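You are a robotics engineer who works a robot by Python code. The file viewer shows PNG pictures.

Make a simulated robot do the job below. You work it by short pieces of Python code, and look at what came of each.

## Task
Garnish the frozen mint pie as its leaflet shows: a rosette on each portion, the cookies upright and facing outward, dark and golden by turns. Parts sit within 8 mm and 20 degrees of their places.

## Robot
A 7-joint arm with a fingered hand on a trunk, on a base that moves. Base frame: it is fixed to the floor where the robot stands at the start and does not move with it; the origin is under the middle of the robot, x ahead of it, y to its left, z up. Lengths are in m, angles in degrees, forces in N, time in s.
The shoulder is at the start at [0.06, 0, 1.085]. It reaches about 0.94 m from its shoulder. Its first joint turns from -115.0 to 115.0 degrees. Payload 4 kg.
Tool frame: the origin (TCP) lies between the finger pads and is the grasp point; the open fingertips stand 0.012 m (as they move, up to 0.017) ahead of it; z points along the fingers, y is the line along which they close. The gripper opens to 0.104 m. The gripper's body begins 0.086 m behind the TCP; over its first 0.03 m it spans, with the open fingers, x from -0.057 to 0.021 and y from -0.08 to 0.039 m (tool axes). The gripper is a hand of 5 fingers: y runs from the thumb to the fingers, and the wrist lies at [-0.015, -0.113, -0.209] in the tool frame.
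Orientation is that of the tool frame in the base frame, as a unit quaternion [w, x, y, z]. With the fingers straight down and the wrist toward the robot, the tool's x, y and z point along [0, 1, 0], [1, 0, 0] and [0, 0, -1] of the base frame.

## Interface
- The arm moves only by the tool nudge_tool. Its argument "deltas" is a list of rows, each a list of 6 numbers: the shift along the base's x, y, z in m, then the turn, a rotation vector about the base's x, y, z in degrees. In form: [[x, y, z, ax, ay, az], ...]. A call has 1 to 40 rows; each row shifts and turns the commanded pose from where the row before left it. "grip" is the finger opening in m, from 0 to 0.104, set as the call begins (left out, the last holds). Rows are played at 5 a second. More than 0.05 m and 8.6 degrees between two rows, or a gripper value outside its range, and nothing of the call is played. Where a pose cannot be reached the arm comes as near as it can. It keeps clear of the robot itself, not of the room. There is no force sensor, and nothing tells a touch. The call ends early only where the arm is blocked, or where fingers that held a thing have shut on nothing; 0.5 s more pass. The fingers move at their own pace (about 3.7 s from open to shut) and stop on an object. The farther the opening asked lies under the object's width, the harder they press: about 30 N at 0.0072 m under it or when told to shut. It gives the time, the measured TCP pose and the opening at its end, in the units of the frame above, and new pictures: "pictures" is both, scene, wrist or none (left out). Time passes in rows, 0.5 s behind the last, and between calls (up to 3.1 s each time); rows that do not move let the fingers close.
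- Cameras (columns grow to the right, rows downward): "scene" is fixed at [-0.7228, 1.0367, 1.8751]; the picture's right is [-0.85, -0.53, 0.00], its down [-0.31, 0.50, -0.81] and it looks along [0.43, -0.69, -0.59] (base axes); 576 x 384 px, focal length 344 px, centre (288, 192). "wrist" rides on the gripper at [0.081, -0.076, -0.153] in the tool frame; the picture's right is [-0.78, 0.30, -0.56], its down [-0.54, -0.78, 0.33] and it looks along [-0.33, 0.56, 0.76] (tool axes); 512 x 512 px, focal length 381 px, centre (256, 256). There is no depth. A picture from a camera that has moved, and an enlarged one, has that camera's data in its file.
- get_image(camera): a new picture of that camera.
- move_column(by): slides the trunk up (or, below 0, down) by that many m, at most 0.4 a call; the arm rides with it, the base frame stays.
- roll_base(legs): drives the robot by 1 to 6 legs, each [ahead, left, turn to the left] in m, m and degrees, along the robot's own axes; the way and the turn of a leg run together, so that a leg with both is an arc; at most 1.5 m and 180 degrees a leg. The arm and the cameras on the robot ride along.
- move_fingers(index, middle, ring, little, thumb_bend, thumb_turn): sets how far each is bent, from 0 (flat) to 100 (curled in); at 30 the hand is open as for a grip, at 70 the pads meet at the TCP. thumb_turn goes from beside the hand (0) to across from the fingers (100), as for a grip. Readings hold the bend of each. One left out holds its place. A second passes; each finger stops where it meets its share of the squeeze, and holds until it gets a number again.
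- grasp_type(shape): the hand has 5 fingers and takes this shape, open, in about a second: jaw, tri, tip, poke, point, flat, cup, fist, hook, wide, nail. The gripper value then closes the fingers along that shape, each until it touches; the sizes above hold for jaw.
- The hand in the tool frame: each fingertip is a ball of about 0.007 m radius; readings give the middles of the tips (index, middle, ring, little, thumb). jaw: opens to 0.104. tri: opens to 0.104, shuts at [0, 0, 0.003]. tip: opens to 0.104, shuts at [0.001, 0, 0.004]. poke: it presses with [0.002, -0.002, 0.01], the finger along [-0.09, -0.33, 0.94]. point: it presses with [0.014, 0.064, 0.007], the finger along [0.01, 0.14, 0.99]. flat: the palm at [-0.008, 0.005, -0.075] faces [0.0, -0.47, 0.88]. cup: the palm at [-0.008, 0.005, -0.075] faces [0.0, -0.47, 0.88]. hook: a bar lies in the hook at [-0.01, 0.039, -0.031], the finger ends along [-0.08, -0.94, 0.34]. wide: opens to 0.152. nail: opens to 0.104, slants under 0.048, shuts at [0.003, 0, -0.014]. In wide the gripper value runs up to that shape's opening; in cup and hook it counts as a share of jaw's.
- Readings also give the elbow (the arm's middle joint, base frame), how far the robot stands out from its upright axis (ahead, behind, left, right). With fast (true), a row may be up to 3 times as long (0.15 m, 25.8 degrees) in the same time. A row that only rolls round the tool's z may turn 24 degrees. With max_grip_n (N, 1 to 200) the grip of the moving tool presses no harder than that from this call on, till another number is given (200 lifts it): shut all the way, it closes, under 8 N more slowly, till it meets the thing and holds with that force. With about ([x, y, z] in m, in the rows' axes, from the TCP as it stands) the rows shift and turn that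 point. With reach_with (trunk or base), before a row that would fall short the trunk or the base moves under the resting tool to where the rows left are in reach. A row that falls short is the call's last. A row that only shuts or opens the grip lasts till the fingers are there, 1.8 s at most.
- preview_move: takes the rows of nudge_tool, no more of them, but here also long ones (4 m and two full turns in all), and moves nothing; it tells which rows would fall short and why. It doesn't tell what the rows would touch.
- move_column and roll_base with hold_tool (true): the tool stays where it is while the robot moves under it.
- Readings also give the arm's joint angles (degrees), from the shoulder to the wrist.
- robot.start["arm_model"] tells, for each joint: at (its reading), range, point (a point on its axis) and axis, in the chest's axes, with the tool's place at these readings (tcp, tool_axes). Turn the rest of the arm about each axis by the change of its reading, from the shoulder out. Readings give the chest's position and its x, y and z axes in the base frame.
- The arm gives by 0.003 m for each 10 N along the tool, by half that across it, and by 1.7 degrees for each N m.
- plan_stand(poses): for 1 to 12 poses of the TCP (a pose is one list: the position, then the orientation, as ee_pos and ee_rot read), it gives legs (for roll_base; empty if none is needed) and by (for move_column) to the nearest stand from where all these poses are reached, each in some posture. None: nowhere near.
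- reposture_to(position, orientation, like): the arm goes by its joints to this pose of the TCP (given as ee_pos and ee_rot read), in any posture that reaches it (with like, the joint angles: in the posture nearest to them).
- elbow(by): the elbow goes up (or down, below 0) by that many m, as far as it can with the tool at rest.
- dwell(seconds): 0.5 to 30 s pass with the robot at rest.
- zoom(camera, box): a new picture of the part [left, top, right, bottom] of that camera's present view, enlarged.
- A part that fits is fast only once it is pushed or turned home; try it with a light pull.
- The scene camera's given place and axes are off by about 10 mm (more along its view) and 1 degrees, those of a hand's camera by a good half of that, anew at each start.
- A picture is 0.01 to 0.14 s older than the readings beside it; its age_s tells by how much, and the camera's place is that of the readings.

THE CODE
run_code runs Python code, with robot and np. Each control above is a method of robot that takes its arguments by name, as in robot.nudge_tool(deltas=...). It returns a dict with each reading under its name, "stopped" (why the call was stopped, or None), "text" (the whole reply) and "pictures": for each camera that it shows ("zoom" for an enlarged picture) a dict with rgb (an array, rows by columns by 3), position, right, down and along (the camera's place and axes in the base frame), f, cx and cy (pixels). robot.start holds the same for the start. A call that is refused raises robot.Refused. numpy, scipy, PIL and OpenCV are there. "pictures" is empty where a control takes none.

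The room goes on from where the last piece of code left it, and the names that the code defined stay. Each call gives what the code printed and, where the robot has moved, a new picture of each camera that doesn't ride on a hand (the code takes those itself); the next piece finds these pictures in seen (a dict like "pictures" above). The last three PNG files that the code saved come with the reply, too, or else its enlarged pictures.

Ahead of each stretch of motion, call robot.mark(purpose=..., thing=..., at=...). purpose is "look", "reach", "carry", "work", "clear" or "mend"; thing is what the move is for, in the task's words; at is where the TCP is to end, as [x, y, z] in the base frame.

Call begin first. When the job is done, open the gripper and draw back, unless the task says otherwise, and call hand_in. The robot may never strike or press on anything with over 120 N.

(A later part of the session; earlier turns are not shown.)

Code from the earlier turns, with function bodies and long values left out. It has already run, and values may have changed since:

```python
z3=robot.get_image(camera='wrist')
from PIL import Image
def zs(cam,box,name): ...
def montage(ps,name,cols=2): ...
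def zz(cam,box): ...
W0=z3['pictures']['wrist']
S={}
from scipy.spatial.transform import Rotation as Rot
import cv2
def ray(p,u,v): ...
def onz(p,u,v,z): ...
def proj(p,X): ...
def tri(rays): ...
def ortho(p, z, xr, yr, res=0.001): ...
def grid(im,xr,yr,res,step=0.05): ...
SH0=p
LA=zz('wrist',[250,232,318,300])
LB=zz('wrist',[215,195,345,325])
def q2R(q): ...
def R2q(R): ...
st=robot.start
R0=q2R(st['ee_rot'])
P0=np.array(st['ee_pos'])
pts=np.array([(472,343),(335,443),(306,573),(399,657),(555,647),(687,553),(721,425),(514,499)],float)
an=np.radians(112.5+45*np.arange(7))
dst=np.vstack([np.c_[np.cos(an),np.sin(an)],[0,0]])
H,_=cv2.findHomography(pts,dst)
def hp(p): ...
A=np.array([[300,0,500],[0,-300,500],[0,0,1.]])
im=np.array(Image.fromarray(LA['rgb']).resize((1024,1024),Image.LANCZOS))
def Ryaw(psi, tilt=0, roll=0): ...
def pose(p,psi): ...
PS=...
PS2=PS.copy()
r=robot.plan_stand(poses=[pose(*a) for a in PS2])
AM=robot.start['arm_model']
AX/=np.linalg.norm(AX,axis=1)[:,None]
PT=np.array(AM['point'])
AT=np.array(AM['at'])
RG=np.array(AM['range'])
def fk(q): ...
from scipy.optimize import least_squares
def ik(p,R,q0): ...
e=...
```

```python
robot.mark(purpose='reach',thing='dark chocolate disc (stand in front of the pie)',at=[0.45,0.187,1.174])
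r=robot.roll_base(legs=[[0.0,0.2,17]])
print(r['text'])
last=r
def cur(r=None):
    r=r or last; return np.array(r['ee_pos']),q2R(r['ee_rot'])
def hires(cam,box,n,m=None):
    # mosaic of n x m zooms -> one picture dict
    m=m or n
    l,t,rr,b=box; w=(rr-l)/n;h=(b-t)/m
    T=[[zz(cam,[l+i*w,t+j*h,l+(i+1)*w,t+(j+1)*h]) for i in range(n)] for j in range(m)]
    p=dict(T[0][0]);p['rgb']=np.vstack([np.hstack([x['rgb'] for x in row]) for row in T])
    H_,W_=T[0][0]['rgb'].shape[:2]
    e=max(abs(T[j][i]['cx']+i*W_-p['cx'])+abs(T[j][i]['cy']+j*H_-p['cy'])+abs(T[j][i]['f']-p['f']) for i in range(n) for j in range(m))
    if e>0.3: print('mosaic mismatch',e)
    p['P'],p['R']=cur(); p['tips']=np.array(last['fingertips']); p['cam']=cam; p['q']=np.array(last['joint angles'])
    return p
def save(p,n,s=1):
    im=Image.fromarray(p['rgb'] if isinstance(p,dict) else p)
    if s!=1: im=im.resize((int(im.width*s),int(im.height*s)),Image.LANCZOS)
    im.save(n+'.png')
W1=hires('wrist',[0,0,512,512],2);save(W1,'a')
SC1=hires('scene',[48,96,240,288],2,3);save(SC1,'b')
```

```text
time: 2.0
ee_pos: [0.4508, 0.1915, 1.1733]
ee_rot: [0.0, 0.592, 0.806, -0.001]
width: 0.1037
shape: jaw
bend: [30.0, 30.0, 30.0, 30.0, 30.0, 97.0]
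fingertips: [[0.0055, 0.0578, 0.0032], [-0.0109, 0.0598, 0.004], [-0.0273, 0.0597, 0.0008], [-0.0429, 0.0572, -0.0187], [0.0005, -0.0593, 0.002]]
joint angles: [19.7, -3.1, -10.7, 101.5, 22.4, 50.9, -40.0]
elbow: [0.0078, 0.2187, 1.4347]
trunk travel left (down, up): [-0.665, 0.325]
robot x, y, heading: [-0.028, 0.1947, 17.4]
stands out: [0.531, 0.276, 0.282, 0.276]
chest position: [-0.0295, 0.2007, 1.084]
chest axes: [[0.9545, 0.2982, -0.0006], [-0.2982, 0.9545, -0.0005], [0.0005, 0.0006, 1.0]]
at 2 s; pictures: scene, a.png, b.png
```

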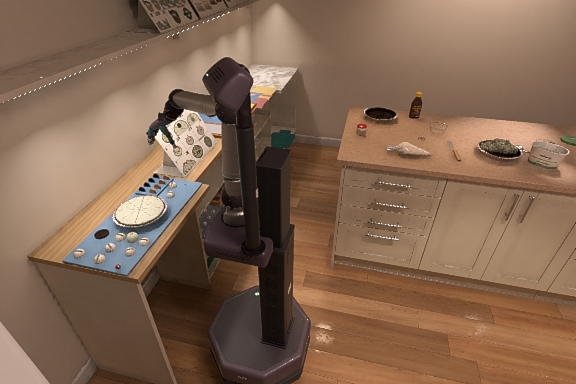

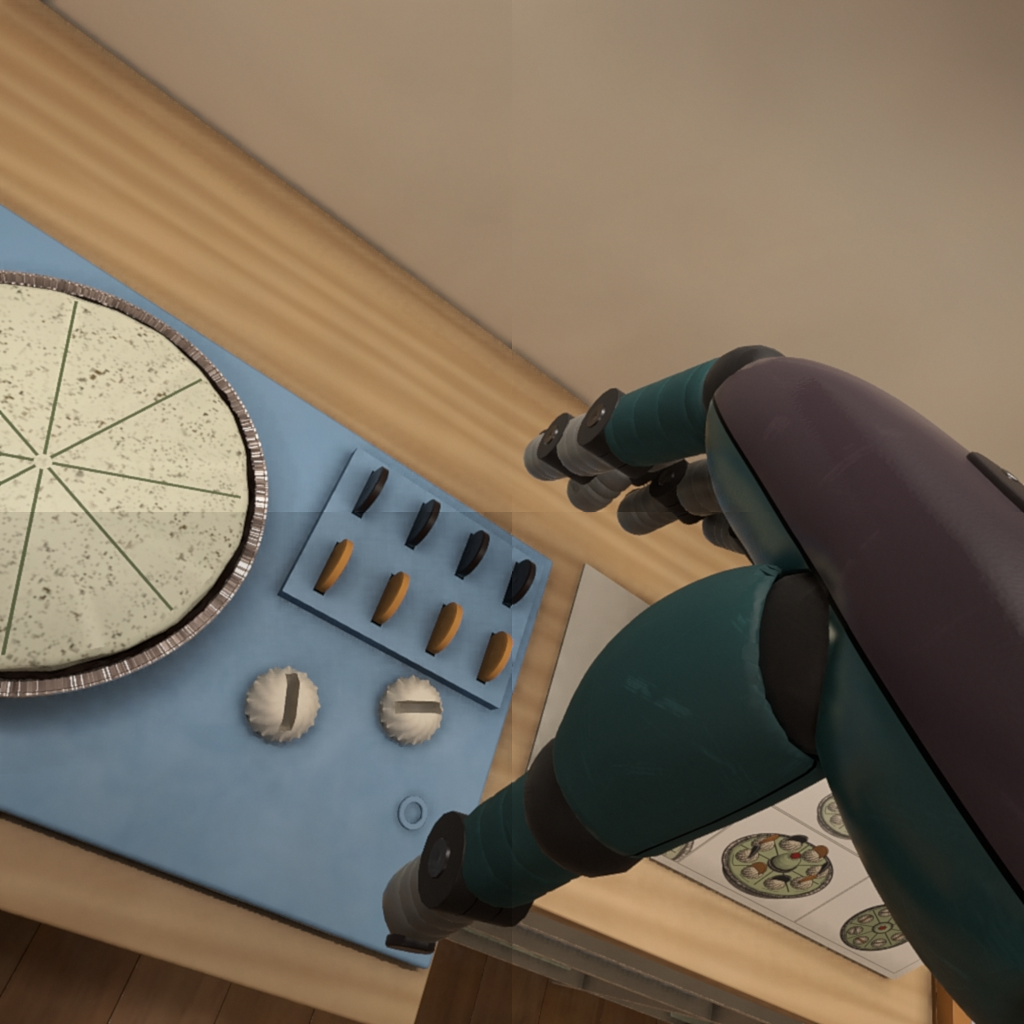

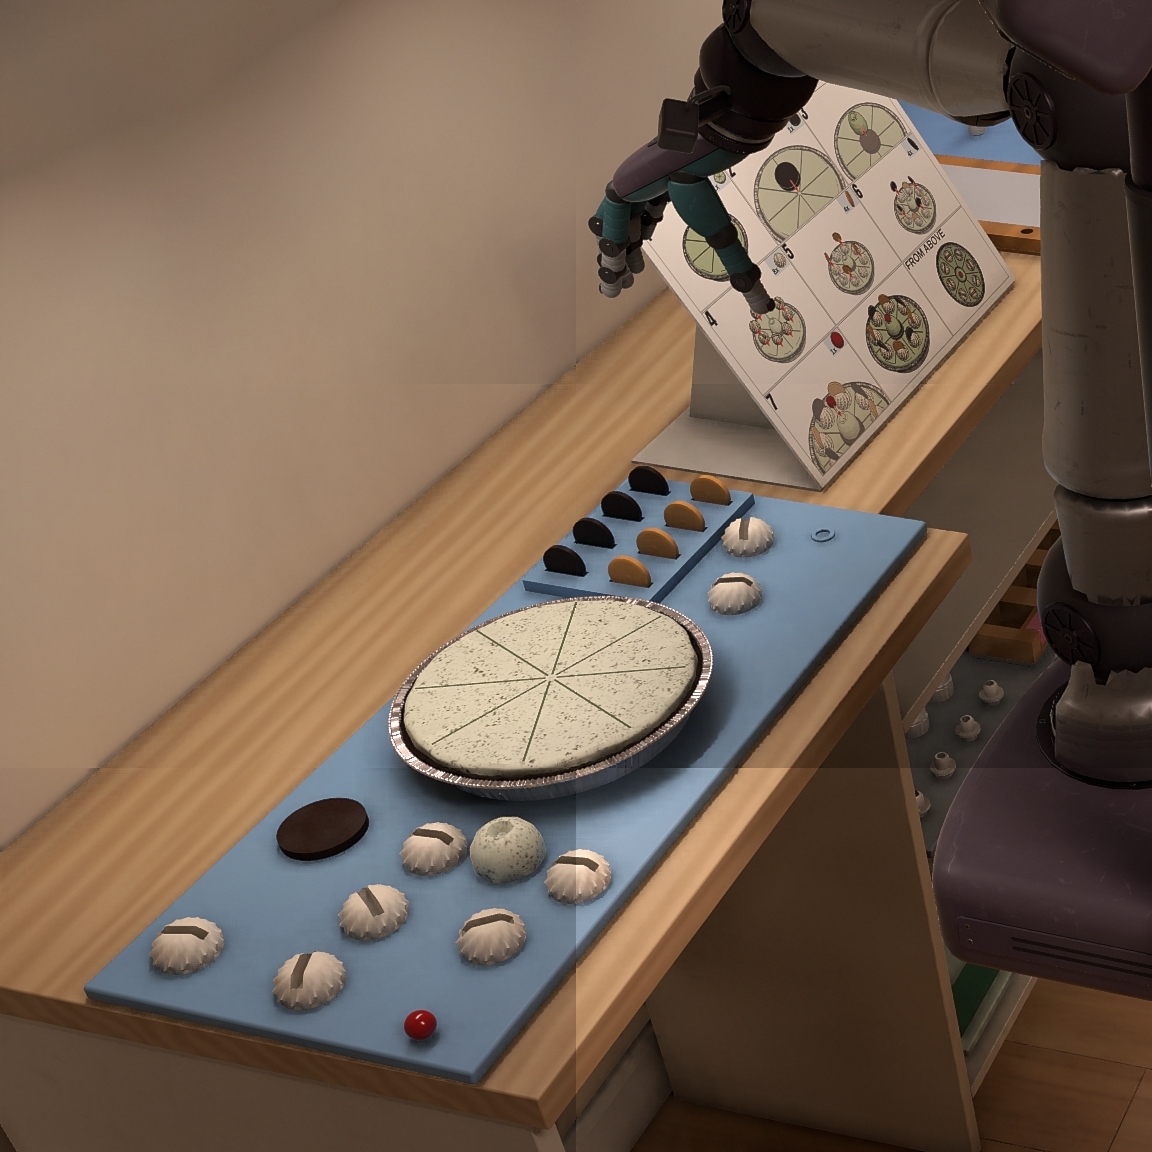

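```python
W1r=hires('wrist',[110,200,310,400],2)
from scipy.spatial.transform import Slerp
from scipy.ndimage import gaussian_filter1d
def plan(way,v=0.035,w=7.5,smooth=0.8,start=None,ease=True):
    # way: list of (pos,R). returns rows along rounded polyline
    P,R=start or cur()
    Ps=[P]+[np.array(a[0],float) for a in way]; Rs=Rot.from_matrix([R]+[a[1] for a in way])
    seg=[max(np.linalg.norm(Ps[i+1]-Ps[i])/(way[i][2] if len(way[i])>2 else v),np.degrees((Rs[i+1]*Rs[i].inv()).magnitude())/w,1e-3) for i in range(len(way))]
    s=np.r_[0,np.cumsum(seg)]; n=int(np.ceil(s[-1]-1e-6)); 
    t=np.linspace(0,s[-1],n+1)
    PP=np.stack([np.interp(t,s,np.array(Ps)[:,k]) for k in range(3)],1)
    RR=Slerp(s,Rs)(np.clip(t,0,s[-1]))
    D=np.c_[np.diff(PP,axis=0),np.degrees((RR[1:]*RR[:-1].inv()).as_rotvec())]
    if ease and n>=3:
        PP=np.vstack([PP[0],(PP[1:]+PP[:-1])/2,PP[-1]]); t=np.r_[0,(t[1:]+t[:-1])/2,s[-1]]
        RR=Slerp(s,Rs)(t)
        D=np.c_[np.diff(PP,axis=0),np.degrees((RR[1:]*RR[:-1].inv()).as_rotvec())]
    return D
LOG=[]
def yaw(R): return np.degrees(np.arctan2(R[1,1],R[0,1]))
def play(D,show=True,**k):
    global last
    r=robot.nudge_tool(deltas=[[float(x) for x in d] for d in D],**k); last=r; LOG.append((np.array(D),k,r))
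    if show:
        P,R=cur(); print('t',r['time'],'P',P,'yaw %.1f'%yaw(R),'z-axis',R[:,2],'w',r['width'],'stop',r['stopped'],'q',r['joint angles']); print('   tips',r['fingertips'],r['bend'])
    return r
def go(way,grip=None,force=None,check=True,**k):
    D=plan(way,**k); kw={}
    if grip is not None: kw['grip']=grip
    if force is not None: kw['max_grip_n']=force
    return play(D,**kw)
robot.mark(purpose='reach',thing='dark chocolate disc',at=[0.535,0.53,0.87])
last=robot.grasp_type(shape='tri');print(last['text'])
D=plan([((0.49,0.39,1.05),Ryaw(17.3))]);print(D)
pv=robot.preview_move(deltas=D.tolist());print(pv)
```

```text
time: 2.9
ee_pos: [0.4508, 0.1914, 1.1733]
ee_rot: [-0.001, 0.593, 0.805, -0.001]
width: 0.1021
shape: tri
bend: [31.0, 30.0, 93.0, 93.0, 30.0, 97.0]
fingertips: [[0.0086, 0.0581, 0.0033], [-0.0096, 0.059, 0.0036], [-0.0248, -0.0071, -0.0528], [-0.0376, -0.0096, -0.0567], [0.0005, -0.0593, 0.002]]
joint angles: [19.7, -3.1, -10.7, 101.5, 22.4, 50.9, -40.0]
elbow: [0.0078, 0.2187, 1.4347]
trunk travel left (down, up): [-0.665, 0.325]
robot x, y, heading: [-0.0281, 0.195, 17.4]
stands out: [0.531, 0.276, 0.282, 0.276]
chest position: [-0.0295, 0.2009, 1.084]
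chest axes: [[0.9545, 0.2981, -0.0006], [-0.2981, 0.9545, -0.0003], [0.0005, 0.0005, 1.0]]
[[ 0.0028  0.0142 -0.0088  0.0017 -0.0114  0.0039]
 [ 0.0056  0.0284 -0.0176  0.0035 -0.0229  0.0077]
 [ 0.0056  0.0284 -0.0176  0.0035 -0.0229  0.0077]
 [ 0.0056  0.0284 -0.0176  0.0035 -0.0229  0.0077]
 [ 0.0056  0.0284 -0.0176  0.0035 -0.0229  0.0077]
 [ 0.0056  0.0284 -0.0176  0.0035 -0.0229  0.0077]
 [ 0.0056  0.0284 -0.0176  0.0035 -0.0229  0.0077]
 [ 0.0028  0.0142 -0.0088  0.0017 -0.0114  0.0039]]
{'stopped': None, 'text': 'every row is in reach\nfingertips at the last pose, as now bent (base frame): [[0.541, 0.414, 1.048], [0.547, 0.397, 1.047], [0.489, 0.362, 1.104], [0.491, 0.35, 1.108], [0.432, 0.371, 1.049]]', 'every row is in reach': '', 'fingertips at the last pose, as now bent (base frame)': [[0.541, 0.414, 1.048], [0.547, 0.397, 1.047], [0.489, 0.362, 1.104], [0.491, 0.35, 1.108], [0.432, 0.371, 1.049]], 'pictures': {}}
at 3 s; pictures: scene, 042_zoom.png, 043_zoom.png, 044_zoom.png
```

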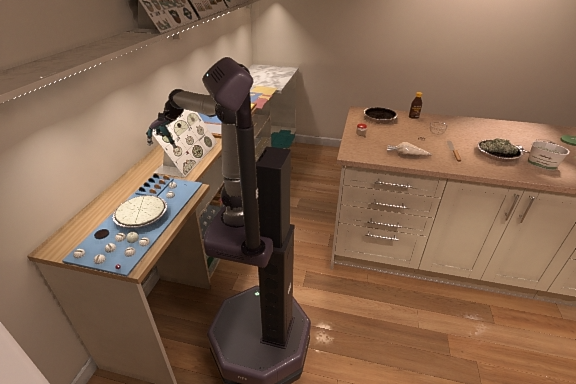

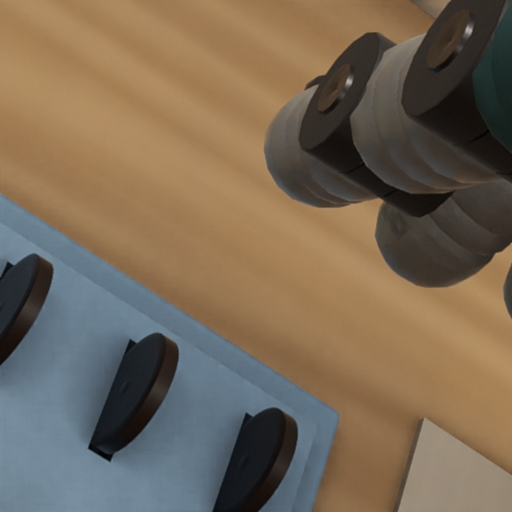

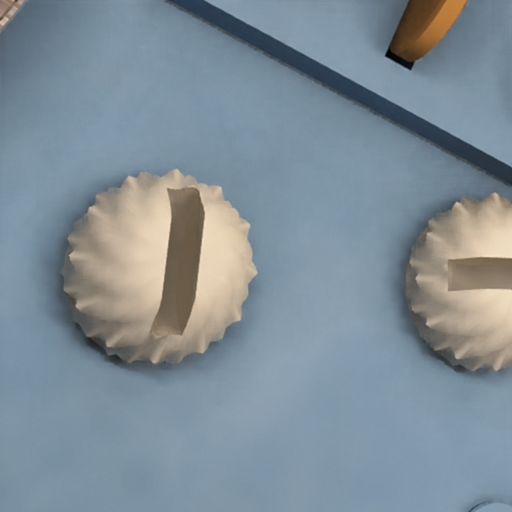

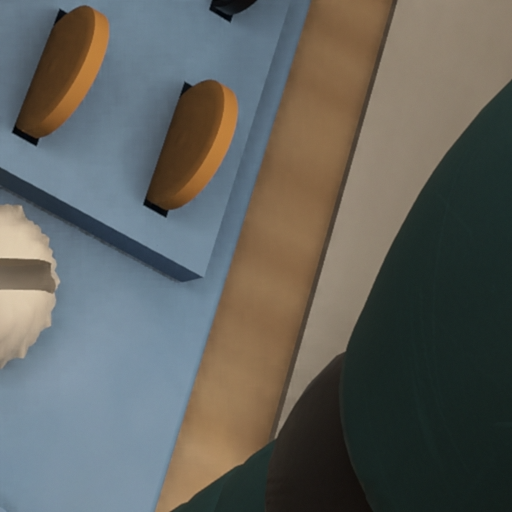

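```python
play(D,grip=0.085)
W2=hires('wrist',[0,0,512,512],2);save(W2,'a')
SC2=hires('scene',[48,96,240,288],2,3);save(SC2,'b')
for p in (W1,W2): print(p['R'].T@(p['position']-p['P']),p['R'].T@p['right'],p['R'].T@p['along'])
```

```text
t 6.0 P [0.4896 0.3867 1.0502] yaw 17.4 z-axis [-0.0012 -0.0016 -1.    ] w 0.0835 stop None q [-0.4, 11.4, 0.9, 107.2, -2.4, 24.4, 3.1]
   tips [[0.009, 0.0491, 0.0032], [-0.0084, 0.0488, 0.004], [-0.0248, -0.0077, -0.0544], [-0.0365, -0.008, -0.0613], [0.0003, -0.0498, 0.0034]] [37.0, 38.0, 95.0, 96.0, 38.0, 98.0]
[ 0.0798 -0.0777 -0.1522] [-0.7769  0.295  -0.5563] [-0.334   0.5557  0.7614]
[ 0.0817 -0.0766 -0.1532] [-0.7767  0.2954 -0.5563] [-0.334   0.5556  0.7614]
at 6 s; pictures: scene, a.png, b.png
```

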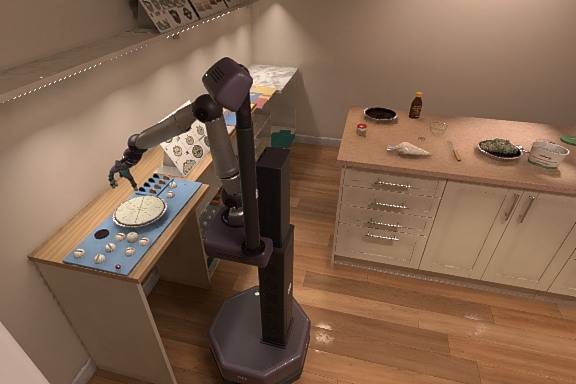

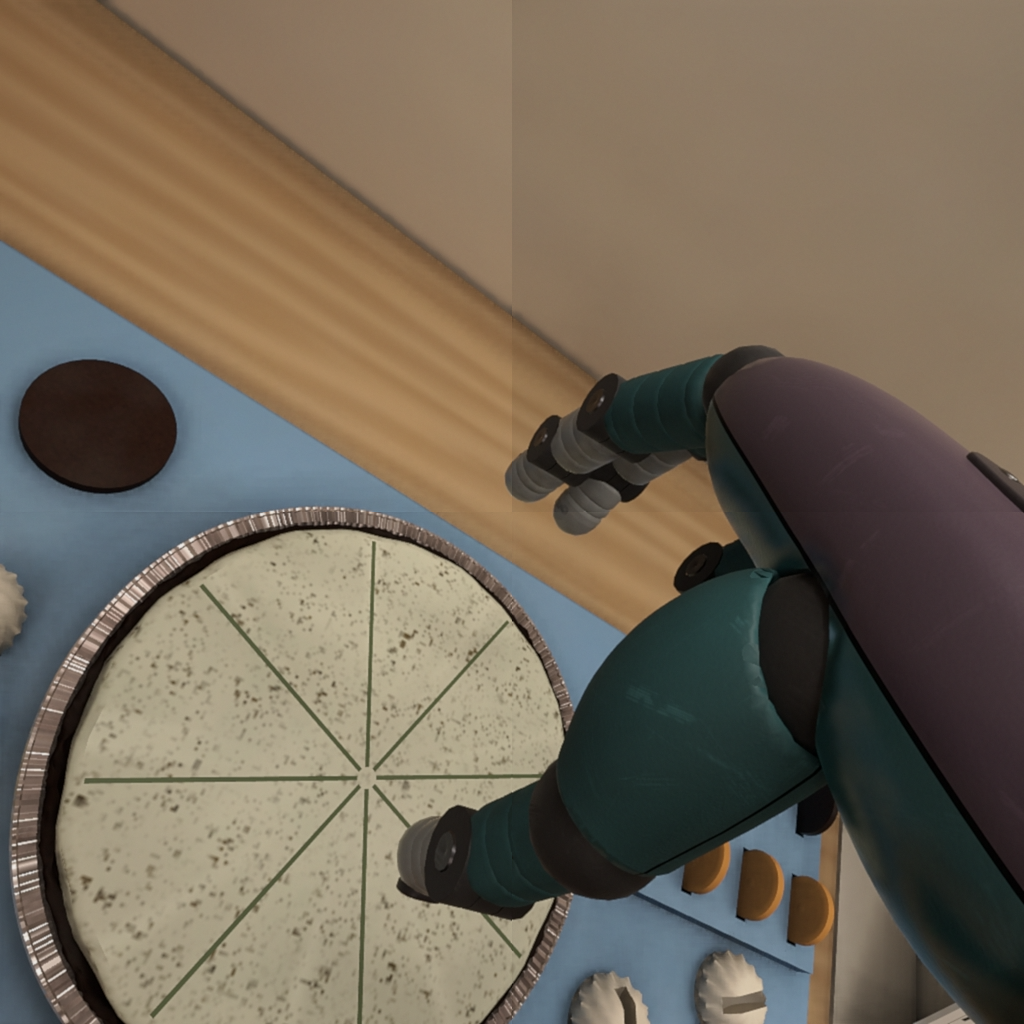

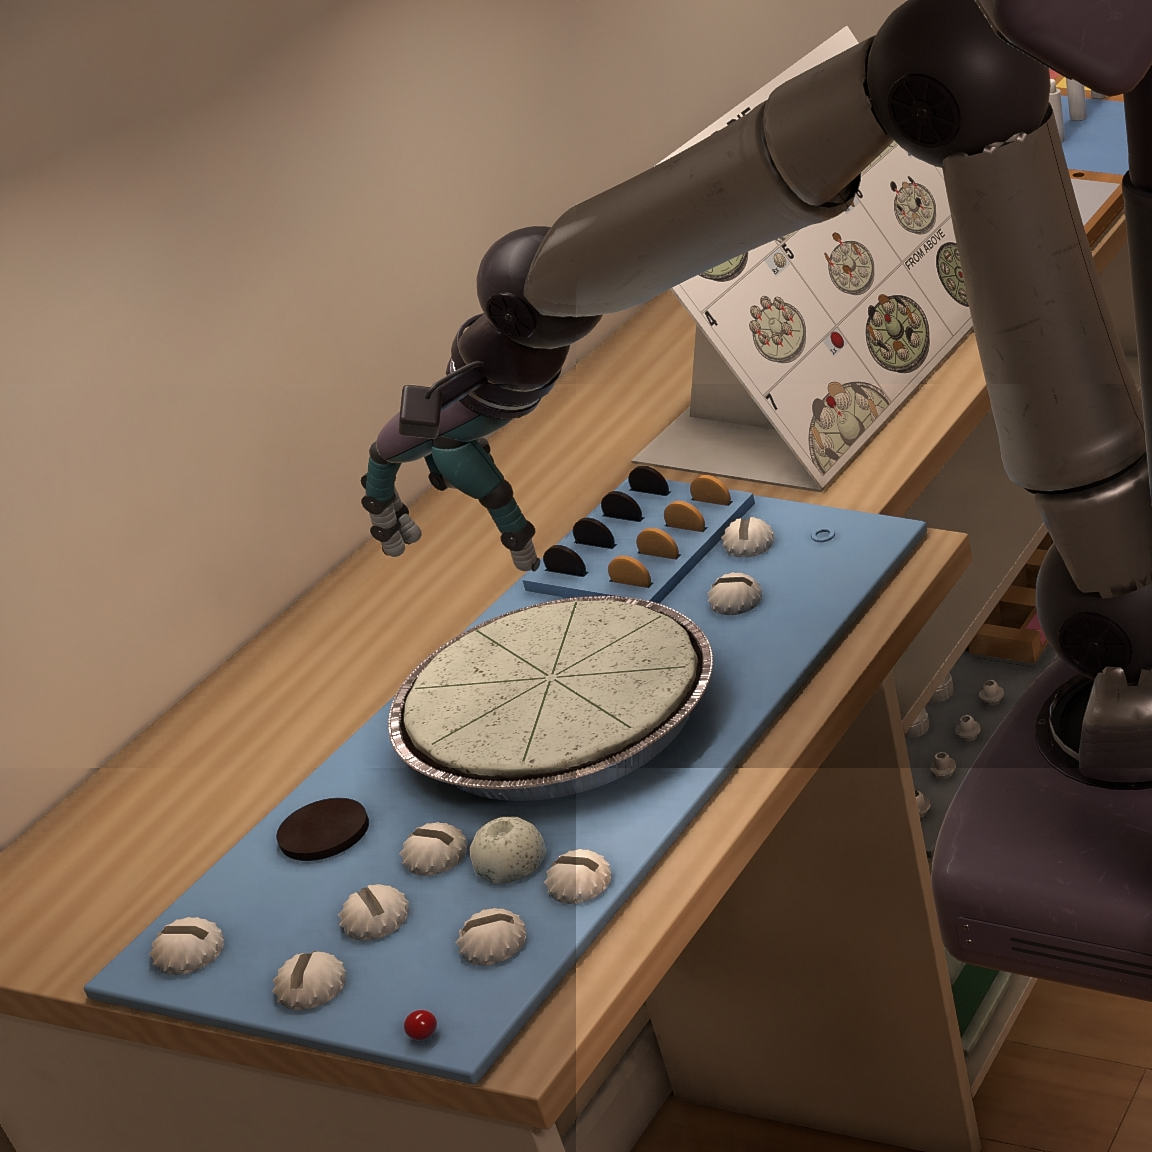

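```python
F2w=hires('wrist',[185,200,325,340],1); F2t=hires('wrist',[180,380,270,470],1); F2s=hires('scene',[96,168,150,204],1)
montage([F2w,F2t],'a'); save(F2s,'b',2)
CT0=np.array([0.081,-0.0763,-0.1526])
CR0=np.array([[-0.7767,0.2955,-0.5563],[-0.5343,-0.7771,0.3327],[-0.334,0.5556,0.7614]]).T
u_,_,v_=np.linalg.svd(CR0);CR0=u_@v_
def camR(p):
    M=np.array([p['right'],p['down'],p['along']]).T;u,_,v=np.linalg.svd(M);return u@v
def setcam(p,t,R):
    q=dict(p);q['position']=t;q['right'],q['down'],q['along']=R.T;return q
for p in (F2w,F2t): print(proj(setcam(p,CT0,CR0),p['tips'][[0,1,4]]))
print(2*proj(F2s,F2s['P']+F2s['tips'][[0,1,4]]@F2s['R'].T))
print(tri([ray(W1,43,461),ray(W2,367,777)]),tri([ray(W1,76,302),ray(W2,374,541)]),tri([ray(W1,171,610),ray(W2,519,953)]),tri([ray(W1,499,708),ray(W2,813,972)]))
```

```text
[[301.1023 157.8647]
 [382.7194 221.6895]
 [118.1628 851.6598]]
[[ 496.8042 -778.4112]
 [ 623.7655 -679.1272]
 [ 212.2288  300.8366]]
[[376.2386 349.929 ]
 [434.9611 305.3473]
 [841.4223 397.1987]]
(array([0.4877, 0.3576, 0.9147]), [0.0011, 0.0011]) (array([0.5599, 0.4208, 0.9153]), [0.0013, 0.0013]) (array([0.4819, 0.2614, 0.9123]), [0.0015, 0.0015]) (array([0.5976, 0.0727, 0.8839]), [0.0016, 0.0016])
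at 6 s; pictures: a.png, b.png
```

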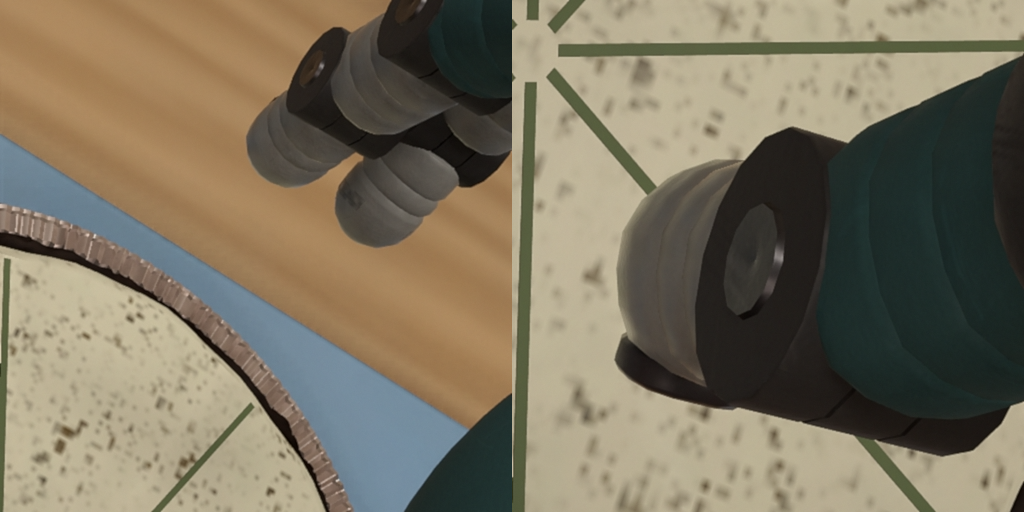

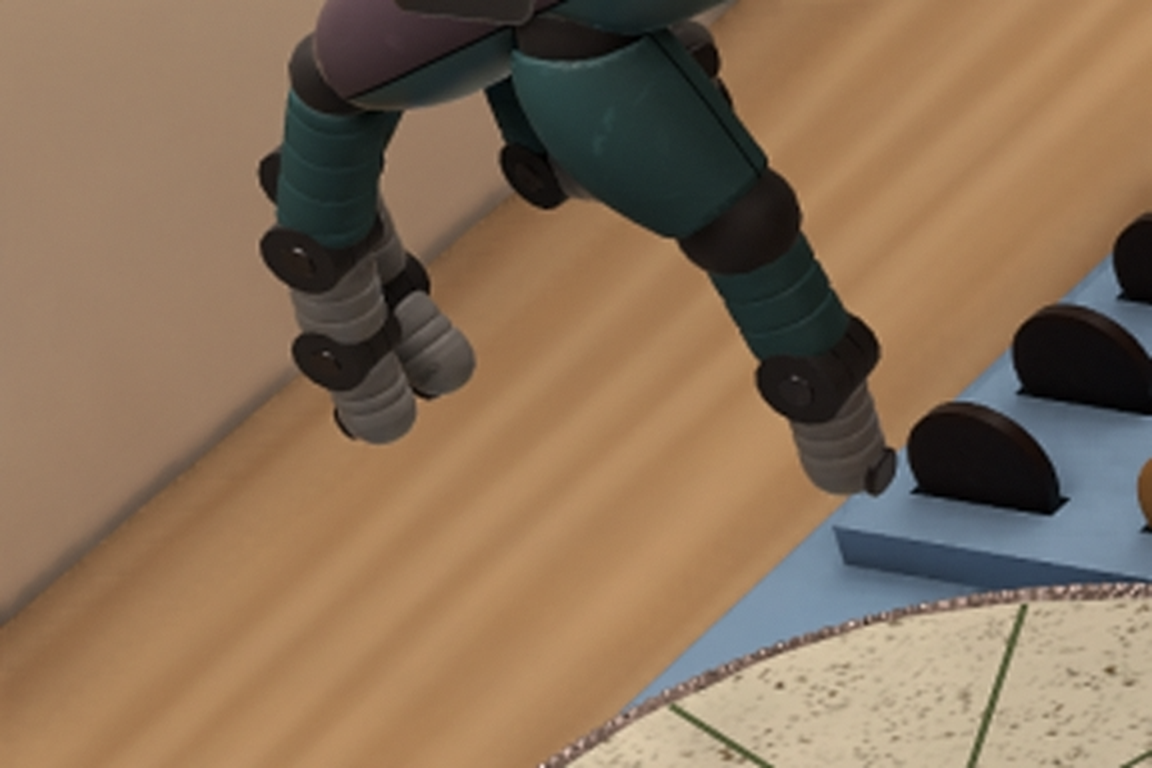

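```python
SCP=np.array(SC1['position']);SCR=camR(SC1)
def nrm(p,u,v,s=1): return ((u/s-p['cx'])/p['f'],(v/s-p['cy'])/p['f'])
def toolpose(p):
    # mean of the tool reading and the one implied by the camera reading
    R2=camR(p)@CR0.T; P2=np.array(p['position'])-R2@CT0
    return (P2+p['P'])/2,R2
VIEWS={'W1':toolpose(W1),'W2':toolpose(W2)}
OBS=[]  # (view,name,x,y,sigma)
def add(view,p,d,s=1,sig=1.0):
    for n,(u,v) in d.items(): OBS.append((view,n,*nrm(p,u,v,s),sig/s/p['f']))
add('S',S['s2'],{'L7':(626,163),'L6':(827,196),'L5':(884,315),'L4':(756,459),'L3':(502,540),'L2':(285,497),'L1':(244,367),'L0':(390,229),'C':(566,340)},2,2)
add('S',S['s3'],{'rNR':(689,259),'rFL':(144,464),'ring':(856,355)},2,2)
add('W1',W1,{'C':(43,461),'L0':(76,302),'L7':(200,380),'L6':(239,496),'L5':(171,610),'L4':(5,654),'rNR':(499,708),'rFL':(356,447),'ring':(412,812)})
add('W2',W2,{'C':(367,777),'L0':(374,541),'L7':(508,623),'L5':(519,953),'L3':(152,1016),'L2':(85,781),'L1':(202,586),'rNR':(813,972)})
TIPW=[(F2w['tips'][0],nrm(F2w,291,143)),(F2w['tips'][1],nrm(F2w,380,202)),(F2w['tips'][4],nrm(F2t,213,268))]
TIPS=[('W2',F2s['tips'][0],nrm(F2s,378,406,2)),('W2',F2s['tips'][1],nrm(F2s,437,360,2)),('W2',F2s['tips'][4],nrm(F2s,841,452,2)),('W1',SC1['tips'][0],nrm(SC1,610,287)),('W1',SC1['tips'][4],nrm(SC1,762,303))]
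rv=lambda a:Rot.from_rotvec(a).as_matrix()
def BA(verbose=True):
    global CT,CR,SP,SR,PIE,PTS,VP
    vs=list(VIEWS); names=sorted({o[1] for o in OBS if o[1]!='C' and o[1][0]!='L'})
    def cams(x):
        ct=CT0+x[0:3];cr=rv(x[3:6])@CR0
        C={'S':(SCP+x[6:9],rv(x[9:12])@SCR)};T={}
        for i,v in enumerate(vs):
            d=x[17+6*i:23+6*i];P=VIEWS[v][0]+d[:3];R=rv(d[3:])@VIEWS[v][1];T[v]=(P,R);C[v]=(P+R@ct,R@cr)
        return ct,cr,C,T
    n0=17+6*len(vs)
    x0=np.zeros(n0+3*len(names));x0[12:17]=[0.488,0.357,0.912,np.radians(-5),0.097]
    _,_,C,_=cams(x0)
    for i,n in enumerate(names):
        rs=[]
        for o in OBS:
            if o[1]==n:
                d=C[o[0]][1]@[o[2],o[3],1];rs.append((C[o[0]][0],d/np.linalg.norm(d)))
        x0[n0+3*i:n0+3*i+3]=tri(rs)[0]
    def pts(x):
        X={n:x[n0+3*i:n0+3*i+3] for i,n in enumerate(names)};X['C']=x[12:15]
        for k in range(8): a=x[15]+k*np.pi/4;X['L%d'%k]=x[12:15]+x[16]*np.array([np.cos(a),np.sin(a),0])
        return X
    def f(x):
        ct,cr,C,T=cams(x);X=pts(x);r=[]
        for v,n,a,b,s in OBS:
            c=C[v][1].T@(X[n]-C[v][0]);r+=[(c[0]/c[2]-a)/s,(c[1]/c[2]-b)/s]
        for t,(a,b) in TIPW:
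            c=cr.T@(t-ct);r+=[(c[0]-a*c[2])/0.0006,(c[1]-b*c[2])/0.0006]
        for v,t,(a,b) in TIPS:
            c=C['S'][1].T@(T[v][0]+T[v][1]@t-C['S'][0]);r+=[(c[0]-a*c[2])/0.001,(c[1]-b*c[2])/0.001]
        r+=list(x[0:3]/0.005)+list(x[3:6]/0.008)+list(x[6:9]/0.012)+list(x[9:12]/0.015)
        for i in range(len(vs)): r+=list(x[17+6*i:20+6*i]/0.0008)+list(x[20+6*i:23+6*i]/0.0015)
        return np.array(r)
    s=least_squares(f,x0,x_scale=0.001,loss='soft_l1',f_scale=2);x=s.x
    CT,CR,C,VP=cams(x);SP,SR=C['S'];PIE=x[12:17].copy();PTS=pts(x)
    sd=np.sqrt(np.diag(np.linalg.inv(s.jac.T@s.jac)))
    print('cost',s.cost,len(s.fun)-len(x),'wrist',x[:3],np.degrees(x[3:6]),'sd',sd[:3],'\nscene',x[6:9],np.degrees(x[9:12]),'\npie',PIE[:3],np.degrees(PIE[3]),PIE[4],'sd',sd[12:17])
    if verbose:
        for n in names[:20]: print(n,PTS[n])
        for i,v in enumerate(vs): print(v,x[17+6*i:20+6*i],np.degrees(x[20+6*i:23+6*i]))
        print(np.abs(s.fun).max())
    return s
s=BA();print(s.fun.round(1))
def fix(p,T=None):
    if np.linalg.norm(np.array(p['position'])-SCP)<0.1: return setcam(p,SP,SR)
    P,R=T or toolpose(p); return setcam(p,P+R@CT,R@CR)
print(tri([ray(fix(W2),97,424),ray(fix(S['s1']),470/2,148/2)]))
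```

```text
cost 1863.6530138272879 60 wrist [0.0027 0.0037 0.0006] [ 0.9076 -0.6788  1.8353] sd [0.0013 0.0015 0.0018] 
scene [-0.0427 -0.0996  0.0369] [-2.3614  2.2387  6.1436] 
pie [0.4833 0.3529 0.9221] 39.229620131791926 0.09299796873729484 sd [0.002  0.0024 0.0036 0.0067 0.001 ]
rFL [0.6602 0.263  0.8684]
rNR [0.5793 0.0768 0.9009]
ring [0.4904 0.0854 0.905 ]
W1 [-0.0007  0.0046  0.0009] [0.0531 0.1335 0.079 ]
W2 [ 0.0008 -0.003  -0.0011] [-0.0999 -0.0721 -0.1048]
113.9987321979775
[-114.     9.9  -99.1  -27.7  -38.9  -59.8   38.7  -69.    90.2  -44.9   73.8    2.1    0.2   35.3  -77.    37.1  -15.2  -13.9   15.6    1.4    3.     0.6
    0.1   -0.     0.3    1.4    1.1    0.5    0.8    1.    -0.6    2.5   -1.3   -0.    -2.3   -0.2   -1.3   -3.6    0.2   -5.6   -0.    -0.1   -0.5    0.9
    0.8    0.7   -0.4   -1.    -1.7    2.7   -0.1   -1.     1.    -0.4    0.7   -1.     2.    -0.2    0.7   -1.4   -0.9   -0.6    0.8    1.7   -0.7   -9.
    0.7   -8.    -6.3    1.5    8.9   10.8    0.3   20.4    0.5    0.7    0.1    2.    -1.5    4.    -3.6   -8.3    3.1   -2.7    2.6    7.1   -0.8    5.8
    1.1    0.6    1.6    0.9    1.    -3.7   -1.3   -1.2   -0.8   -1.2]
(array([0.5276, 0.5243, 0.8534]), [0.0094, 0.0094])
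at 6 s; pictures: none, as the robot has not moved
```

```python
OBS=[(o[0],'L%d'%((int(o[1][1])+1)%8) if (o[0]!='S' and o[1][0]=='L') else o[1],*o[2:]) for o in OBS]
s=BA();print(s.fun.round(1))
print(tri([ray(fix(W2),97,424),ray(fix(S['s1']),470/2,148/2)]))
```

```text
cost 16.576586169478748 60 wrist [-0.0002  0.0002 -0.0006] [ 0.4637 -0.0767  0.732 ] sd [0.0009 0.0009 0.0013] 
scene [ 0.0107 -0.0071 -0.0103] [-0.8323 -0.0655  0.3609] 
pie [0.486  0.3548 0.9133] -4.427861408328887 0.09626442882856626 sd [0.0014 0.001  0.0017 0.0043 0.0004]
rFL [0.6485 0.262  0.885 ]
rNR [0.5923 0.0681 0.8833]
ring [0.5037 0.0732 0.8758]
W1 [ 0.     -0.0001  0.0006] [-0.0181 -0.0196  0.0086]
W2 [-0.0001  0.0002 -0.0006] [ 0.0066  0.041  -0.0165]
2.0393471948121777
[ 0.  -0.5 -0.3 -0.2  0.3 -0.  -0.5 -0.1 -0.2 -0.8  0.1  0.7  0.2 -0.1 -0.   0.4  0.5  0.4  0.1 -0.2 -0.1 -0.  -0.3  0.1 -0.   0.7 -0.3 -0.2  0.6 -0.4  0.6
  1.   0.6 -0.8 -1.4  0.1  0.4 -0.6 -0.   0.1  0.1  0.2 -0.4  0.4 -0.6  0.8 -0.8 -1.8  0.7  2.   0.7 -1.   0.6 -0.1 -0.7 -0.3 -0.5  0.4  1.3 -0.7 -0.5  0.4
 -0.2  0.  -0.4 -0.3 -0.2  0.   0.7  0.9  1.3  0.1 -0.9 -0.2 -0.   0.  -0.1  1.  -0.2  1.6  0.9 -0.6 -0.9 -1.  -0.1  0.4  0.  -0.2  0.8 -0.2 -0.2  0.1 -0.1
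  0.2 -0.7  0.1  0.5 -0.2]
(array([0.5218, 0.5285, 0.8813]), [0.0001, 0.0001])
at 6 s; pictures: none, as the robot has not moved
```

```python
robot.mark(purpose='reach',thing='dark chocolate disc',at=[0.522,0.5285,0.886])
go([((0.522,0.5285,0.935),Ryaw(38))],grip=0.076)
W3=hires('wrist',[0,0,512,512],2);save(W3,'a')
SC3=hires('scene',[48,160,240,288],2,2);save(SC3,'b')
```

```text
t 8.0 P [0.5212 0.5301 0.9338] yaw 38.0 z-axis [ 0.0018 -0.0009 -1.    ] w 0.0756 stop None q [-2.8, 35.9, 11.9, 94.8, -2.6, 13.2, -8.2]
   tips [[0.0097, 0.0441, 0.0039], [-0.0091, 0.0447, 0.0044], [-0.0248, -0.0069, -0.0565], [-0.0365, -0.008, -0.0613], [-0.0006, -0.046, 0.0032]] [41.0, 41.0, 95.0, 96.0, 41.0, 99.0]
at 8 s; pictures: scene, a.png, b.png
```

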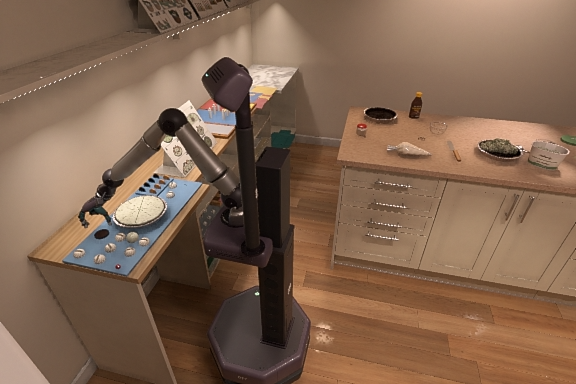

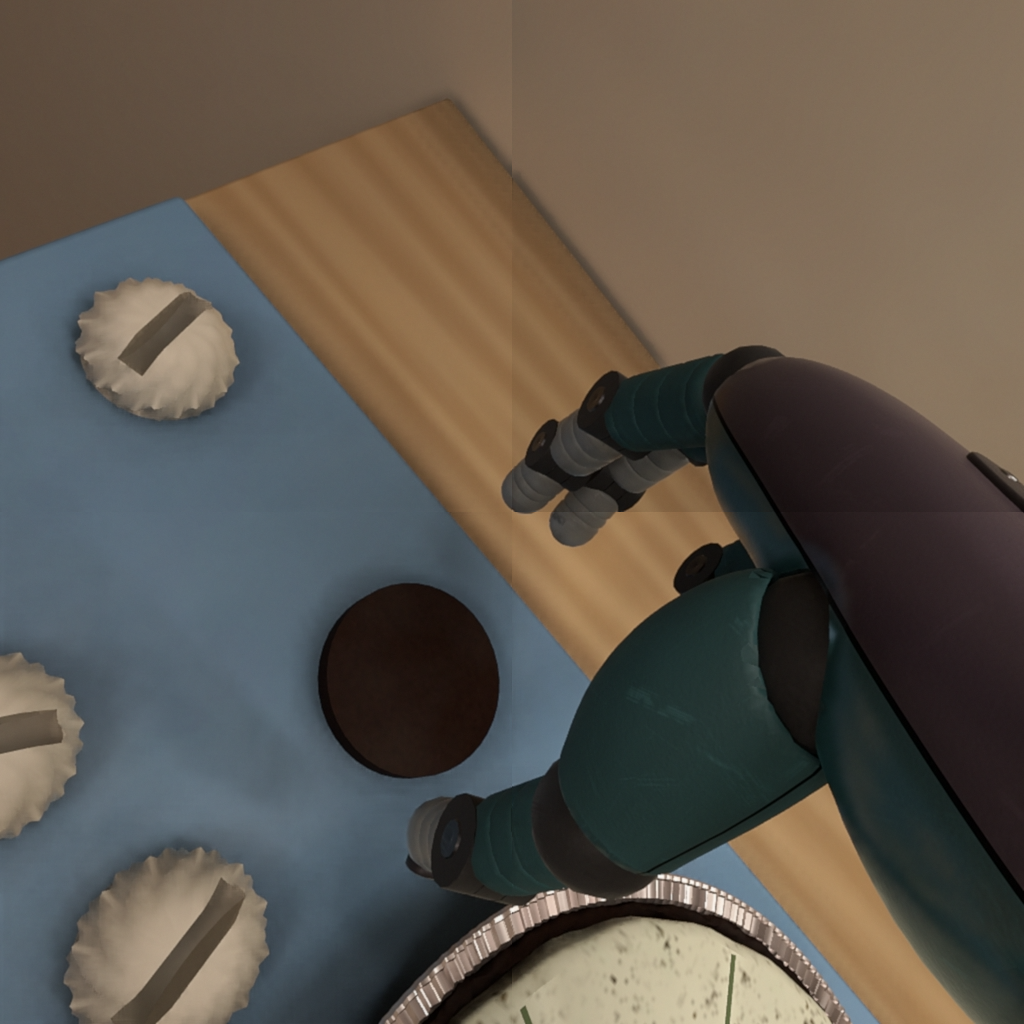

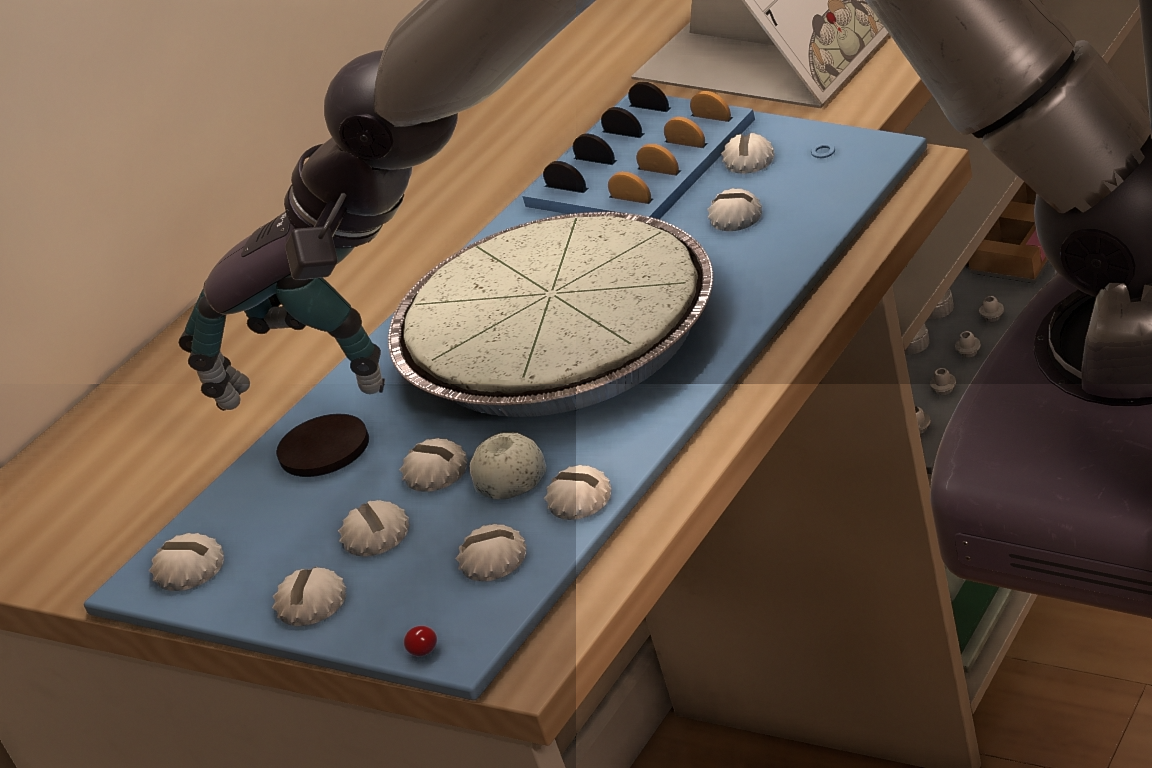

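```python
VIEWS['W3']=toolpose(W3)
add('W3',W3,{'L1':(733,955),'L2':(524,1007)})
add('W3',W3,{'r1a':(119,358),'r1b':(141,375),'r4a':(222,879)},sig=2)
add('S',S['s1'],{'r1a':(216,391),'r1b':(227,378),'r4a':(662,168)},2,3)
TIPS+=[('W3',SC3['tips'][0],nrm(SC3,228,399)),('W3',SC3['tips'][1],nrm(SC3,239,383)),('W3',SC3['tips'][4],nrm(SC3,371,383))]
TIPW+=[(W3['tips'][0],nrm(W3,526,490)),(W3['tips'][1],nrm(W3,573,522))]
s=BA()
def blob(mask,seed):
    n,l=cv2.connectedComponents(mask.astype(np.uint8)); m=(l==l[int(seed[1]),int(seed[0])]).astype(np.uint8)
    m=cv2.resize(m,None,fx=2,fy=2,interpolation=cv2.INTER_NEAREST)
    c=max(cv2.findContours(m,cv2.RETR_EXTERNAL,cv2.CHAIN_APPROX_NONE)[0],key=len)[:,0]; return (c+0.5)/2
TH=np.linspace(0,2*np.pi,90,endpoint=False);DIRS=np.c_[np.cos(TH),np.sin(TH)]
def circ(c,r,z=0): return np.c_[c[0]+r*DIRS[:,0],c[1]+r*DIRS[:,1],np.full(90,c[2]+z)]
def supp(uv): return (uv@DIRS.T).max(0)
ims=[(fix(W3,VP['W3']),(410,680)),(fix(W2,VP['W2']),(97,424)),(fix(S['s1']),(235,76))]
cs=[]
for p,sd in ims:
    b=p['rgb'][...,2].astype(float); cs.append(supp(blob(b<50,sd)))
def f(x): return np.concatenate([supp(proj(p,np.vstack([circ(x,x[3]),circ(x,x[3],x[4])])))-c for (p,_),c in zip(ims,cs)])
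s=least_squares(f,[0.522,0.5285,0.874,0.028,0.007],x_scale=0.001);print(s.x,np.abs(s.fun).max());DISC=s.x
R1w=hires('wrist',[30,125,130,225],1);R1s=hires('scene',[66,243,96,263],1)
montage([R1w,R1s],'a')
```

```text
cost 26.961844714626416 77 wrist [-0.0001 -0.0001 -0.0005] [ 0.4444 -0.1115  0.7176] sd [0.0007 0.0009 0.001 ] 
scene [ 0.0086 -0.0042 -0.0087] [-0.8992 -0.0216  0.3572] 
pie [0.4862 0.3547 0.9124] -4.439985058610705 0.0964531407046026 sd [0.0011 0.0007 0.0012 0.0036 0.0003]
r1a [0.4786 0.6415 0.887 ]
r1b [0.4824 0.6361 0.886 ]
r4a [0.4502 0.5102 0.8907]
rFL [0.6491 0.2617 0.8839]
rNR [0.5928 0.0674 0.8824]
ring [0.5039 0.0725 0.8751]
W1 [ 0.0001 -0.0002  0.0006] [-0.0262 -0.0175 -0.0021]
W2 [ 0.0001  0.0004 -0.0009] [ 0.0073  0.0344 -0.0271]
W3 [-0.0002 -0.0002  0.0003] [0.0112 0.0004 0.0173]
4.41077176123921
[0.524  0.5286 0.8716 0.0289 0.0071] 1.2190233899442973
at 8 s; pictures: a.png
```

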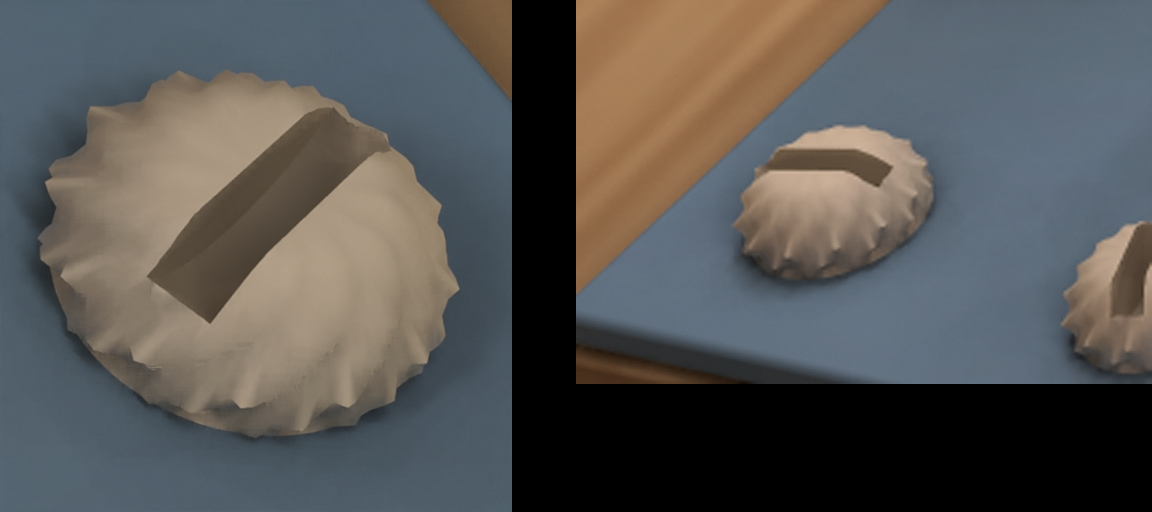

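```python
go([((0.524,0.5286,0.8838),Ryaw(38))],grip=0.068,v=0.015)
def look(name='a',wbox=[130,200,370,440],half=(27,18),at=None):
    w=hires('wrist',wbox,2)
    c=proj(fix(seen['scene'] if 'scene' in seen else robot.start['pictures']['scene']),cur()[0] if at is None else at).round().astype(int)
    s=hires('scene',[int(c[0]-half[0]),int(c[1]-half[1]),int(c[0]+half[0]),int(c[1]+half[1])],1)
    save(w,'a');save(s,'b',2);return w,s
w,s=look(); W4,S4=w,s
print(toolpose(w)[0])
```

```text
t 9.4 P [0.5242 0.5285 0.8862] yaw 38.0 z-axis [ 0.0018 -0.0009 -1.    ] w 0.07 stop None q [-3.1, 41.8, 11.2, 95.0, -3.2, 7.2, -8.7]
   tips [[0.0087, 0.0406, 0.0044], [-0.01, 0.0413, 0.0045], [-0.0248, -0.0069, -0.0565], [-0.0368, -0.0077, -0.0615], [-0.0002, -0.0425, 0.0024]] [44.0, 44.0, 95.0, 96.0, 44.0, 99.0]
[0.5242 0.5287 0.8857]
at 9 s; pictures: scene, a.png, b.png
```

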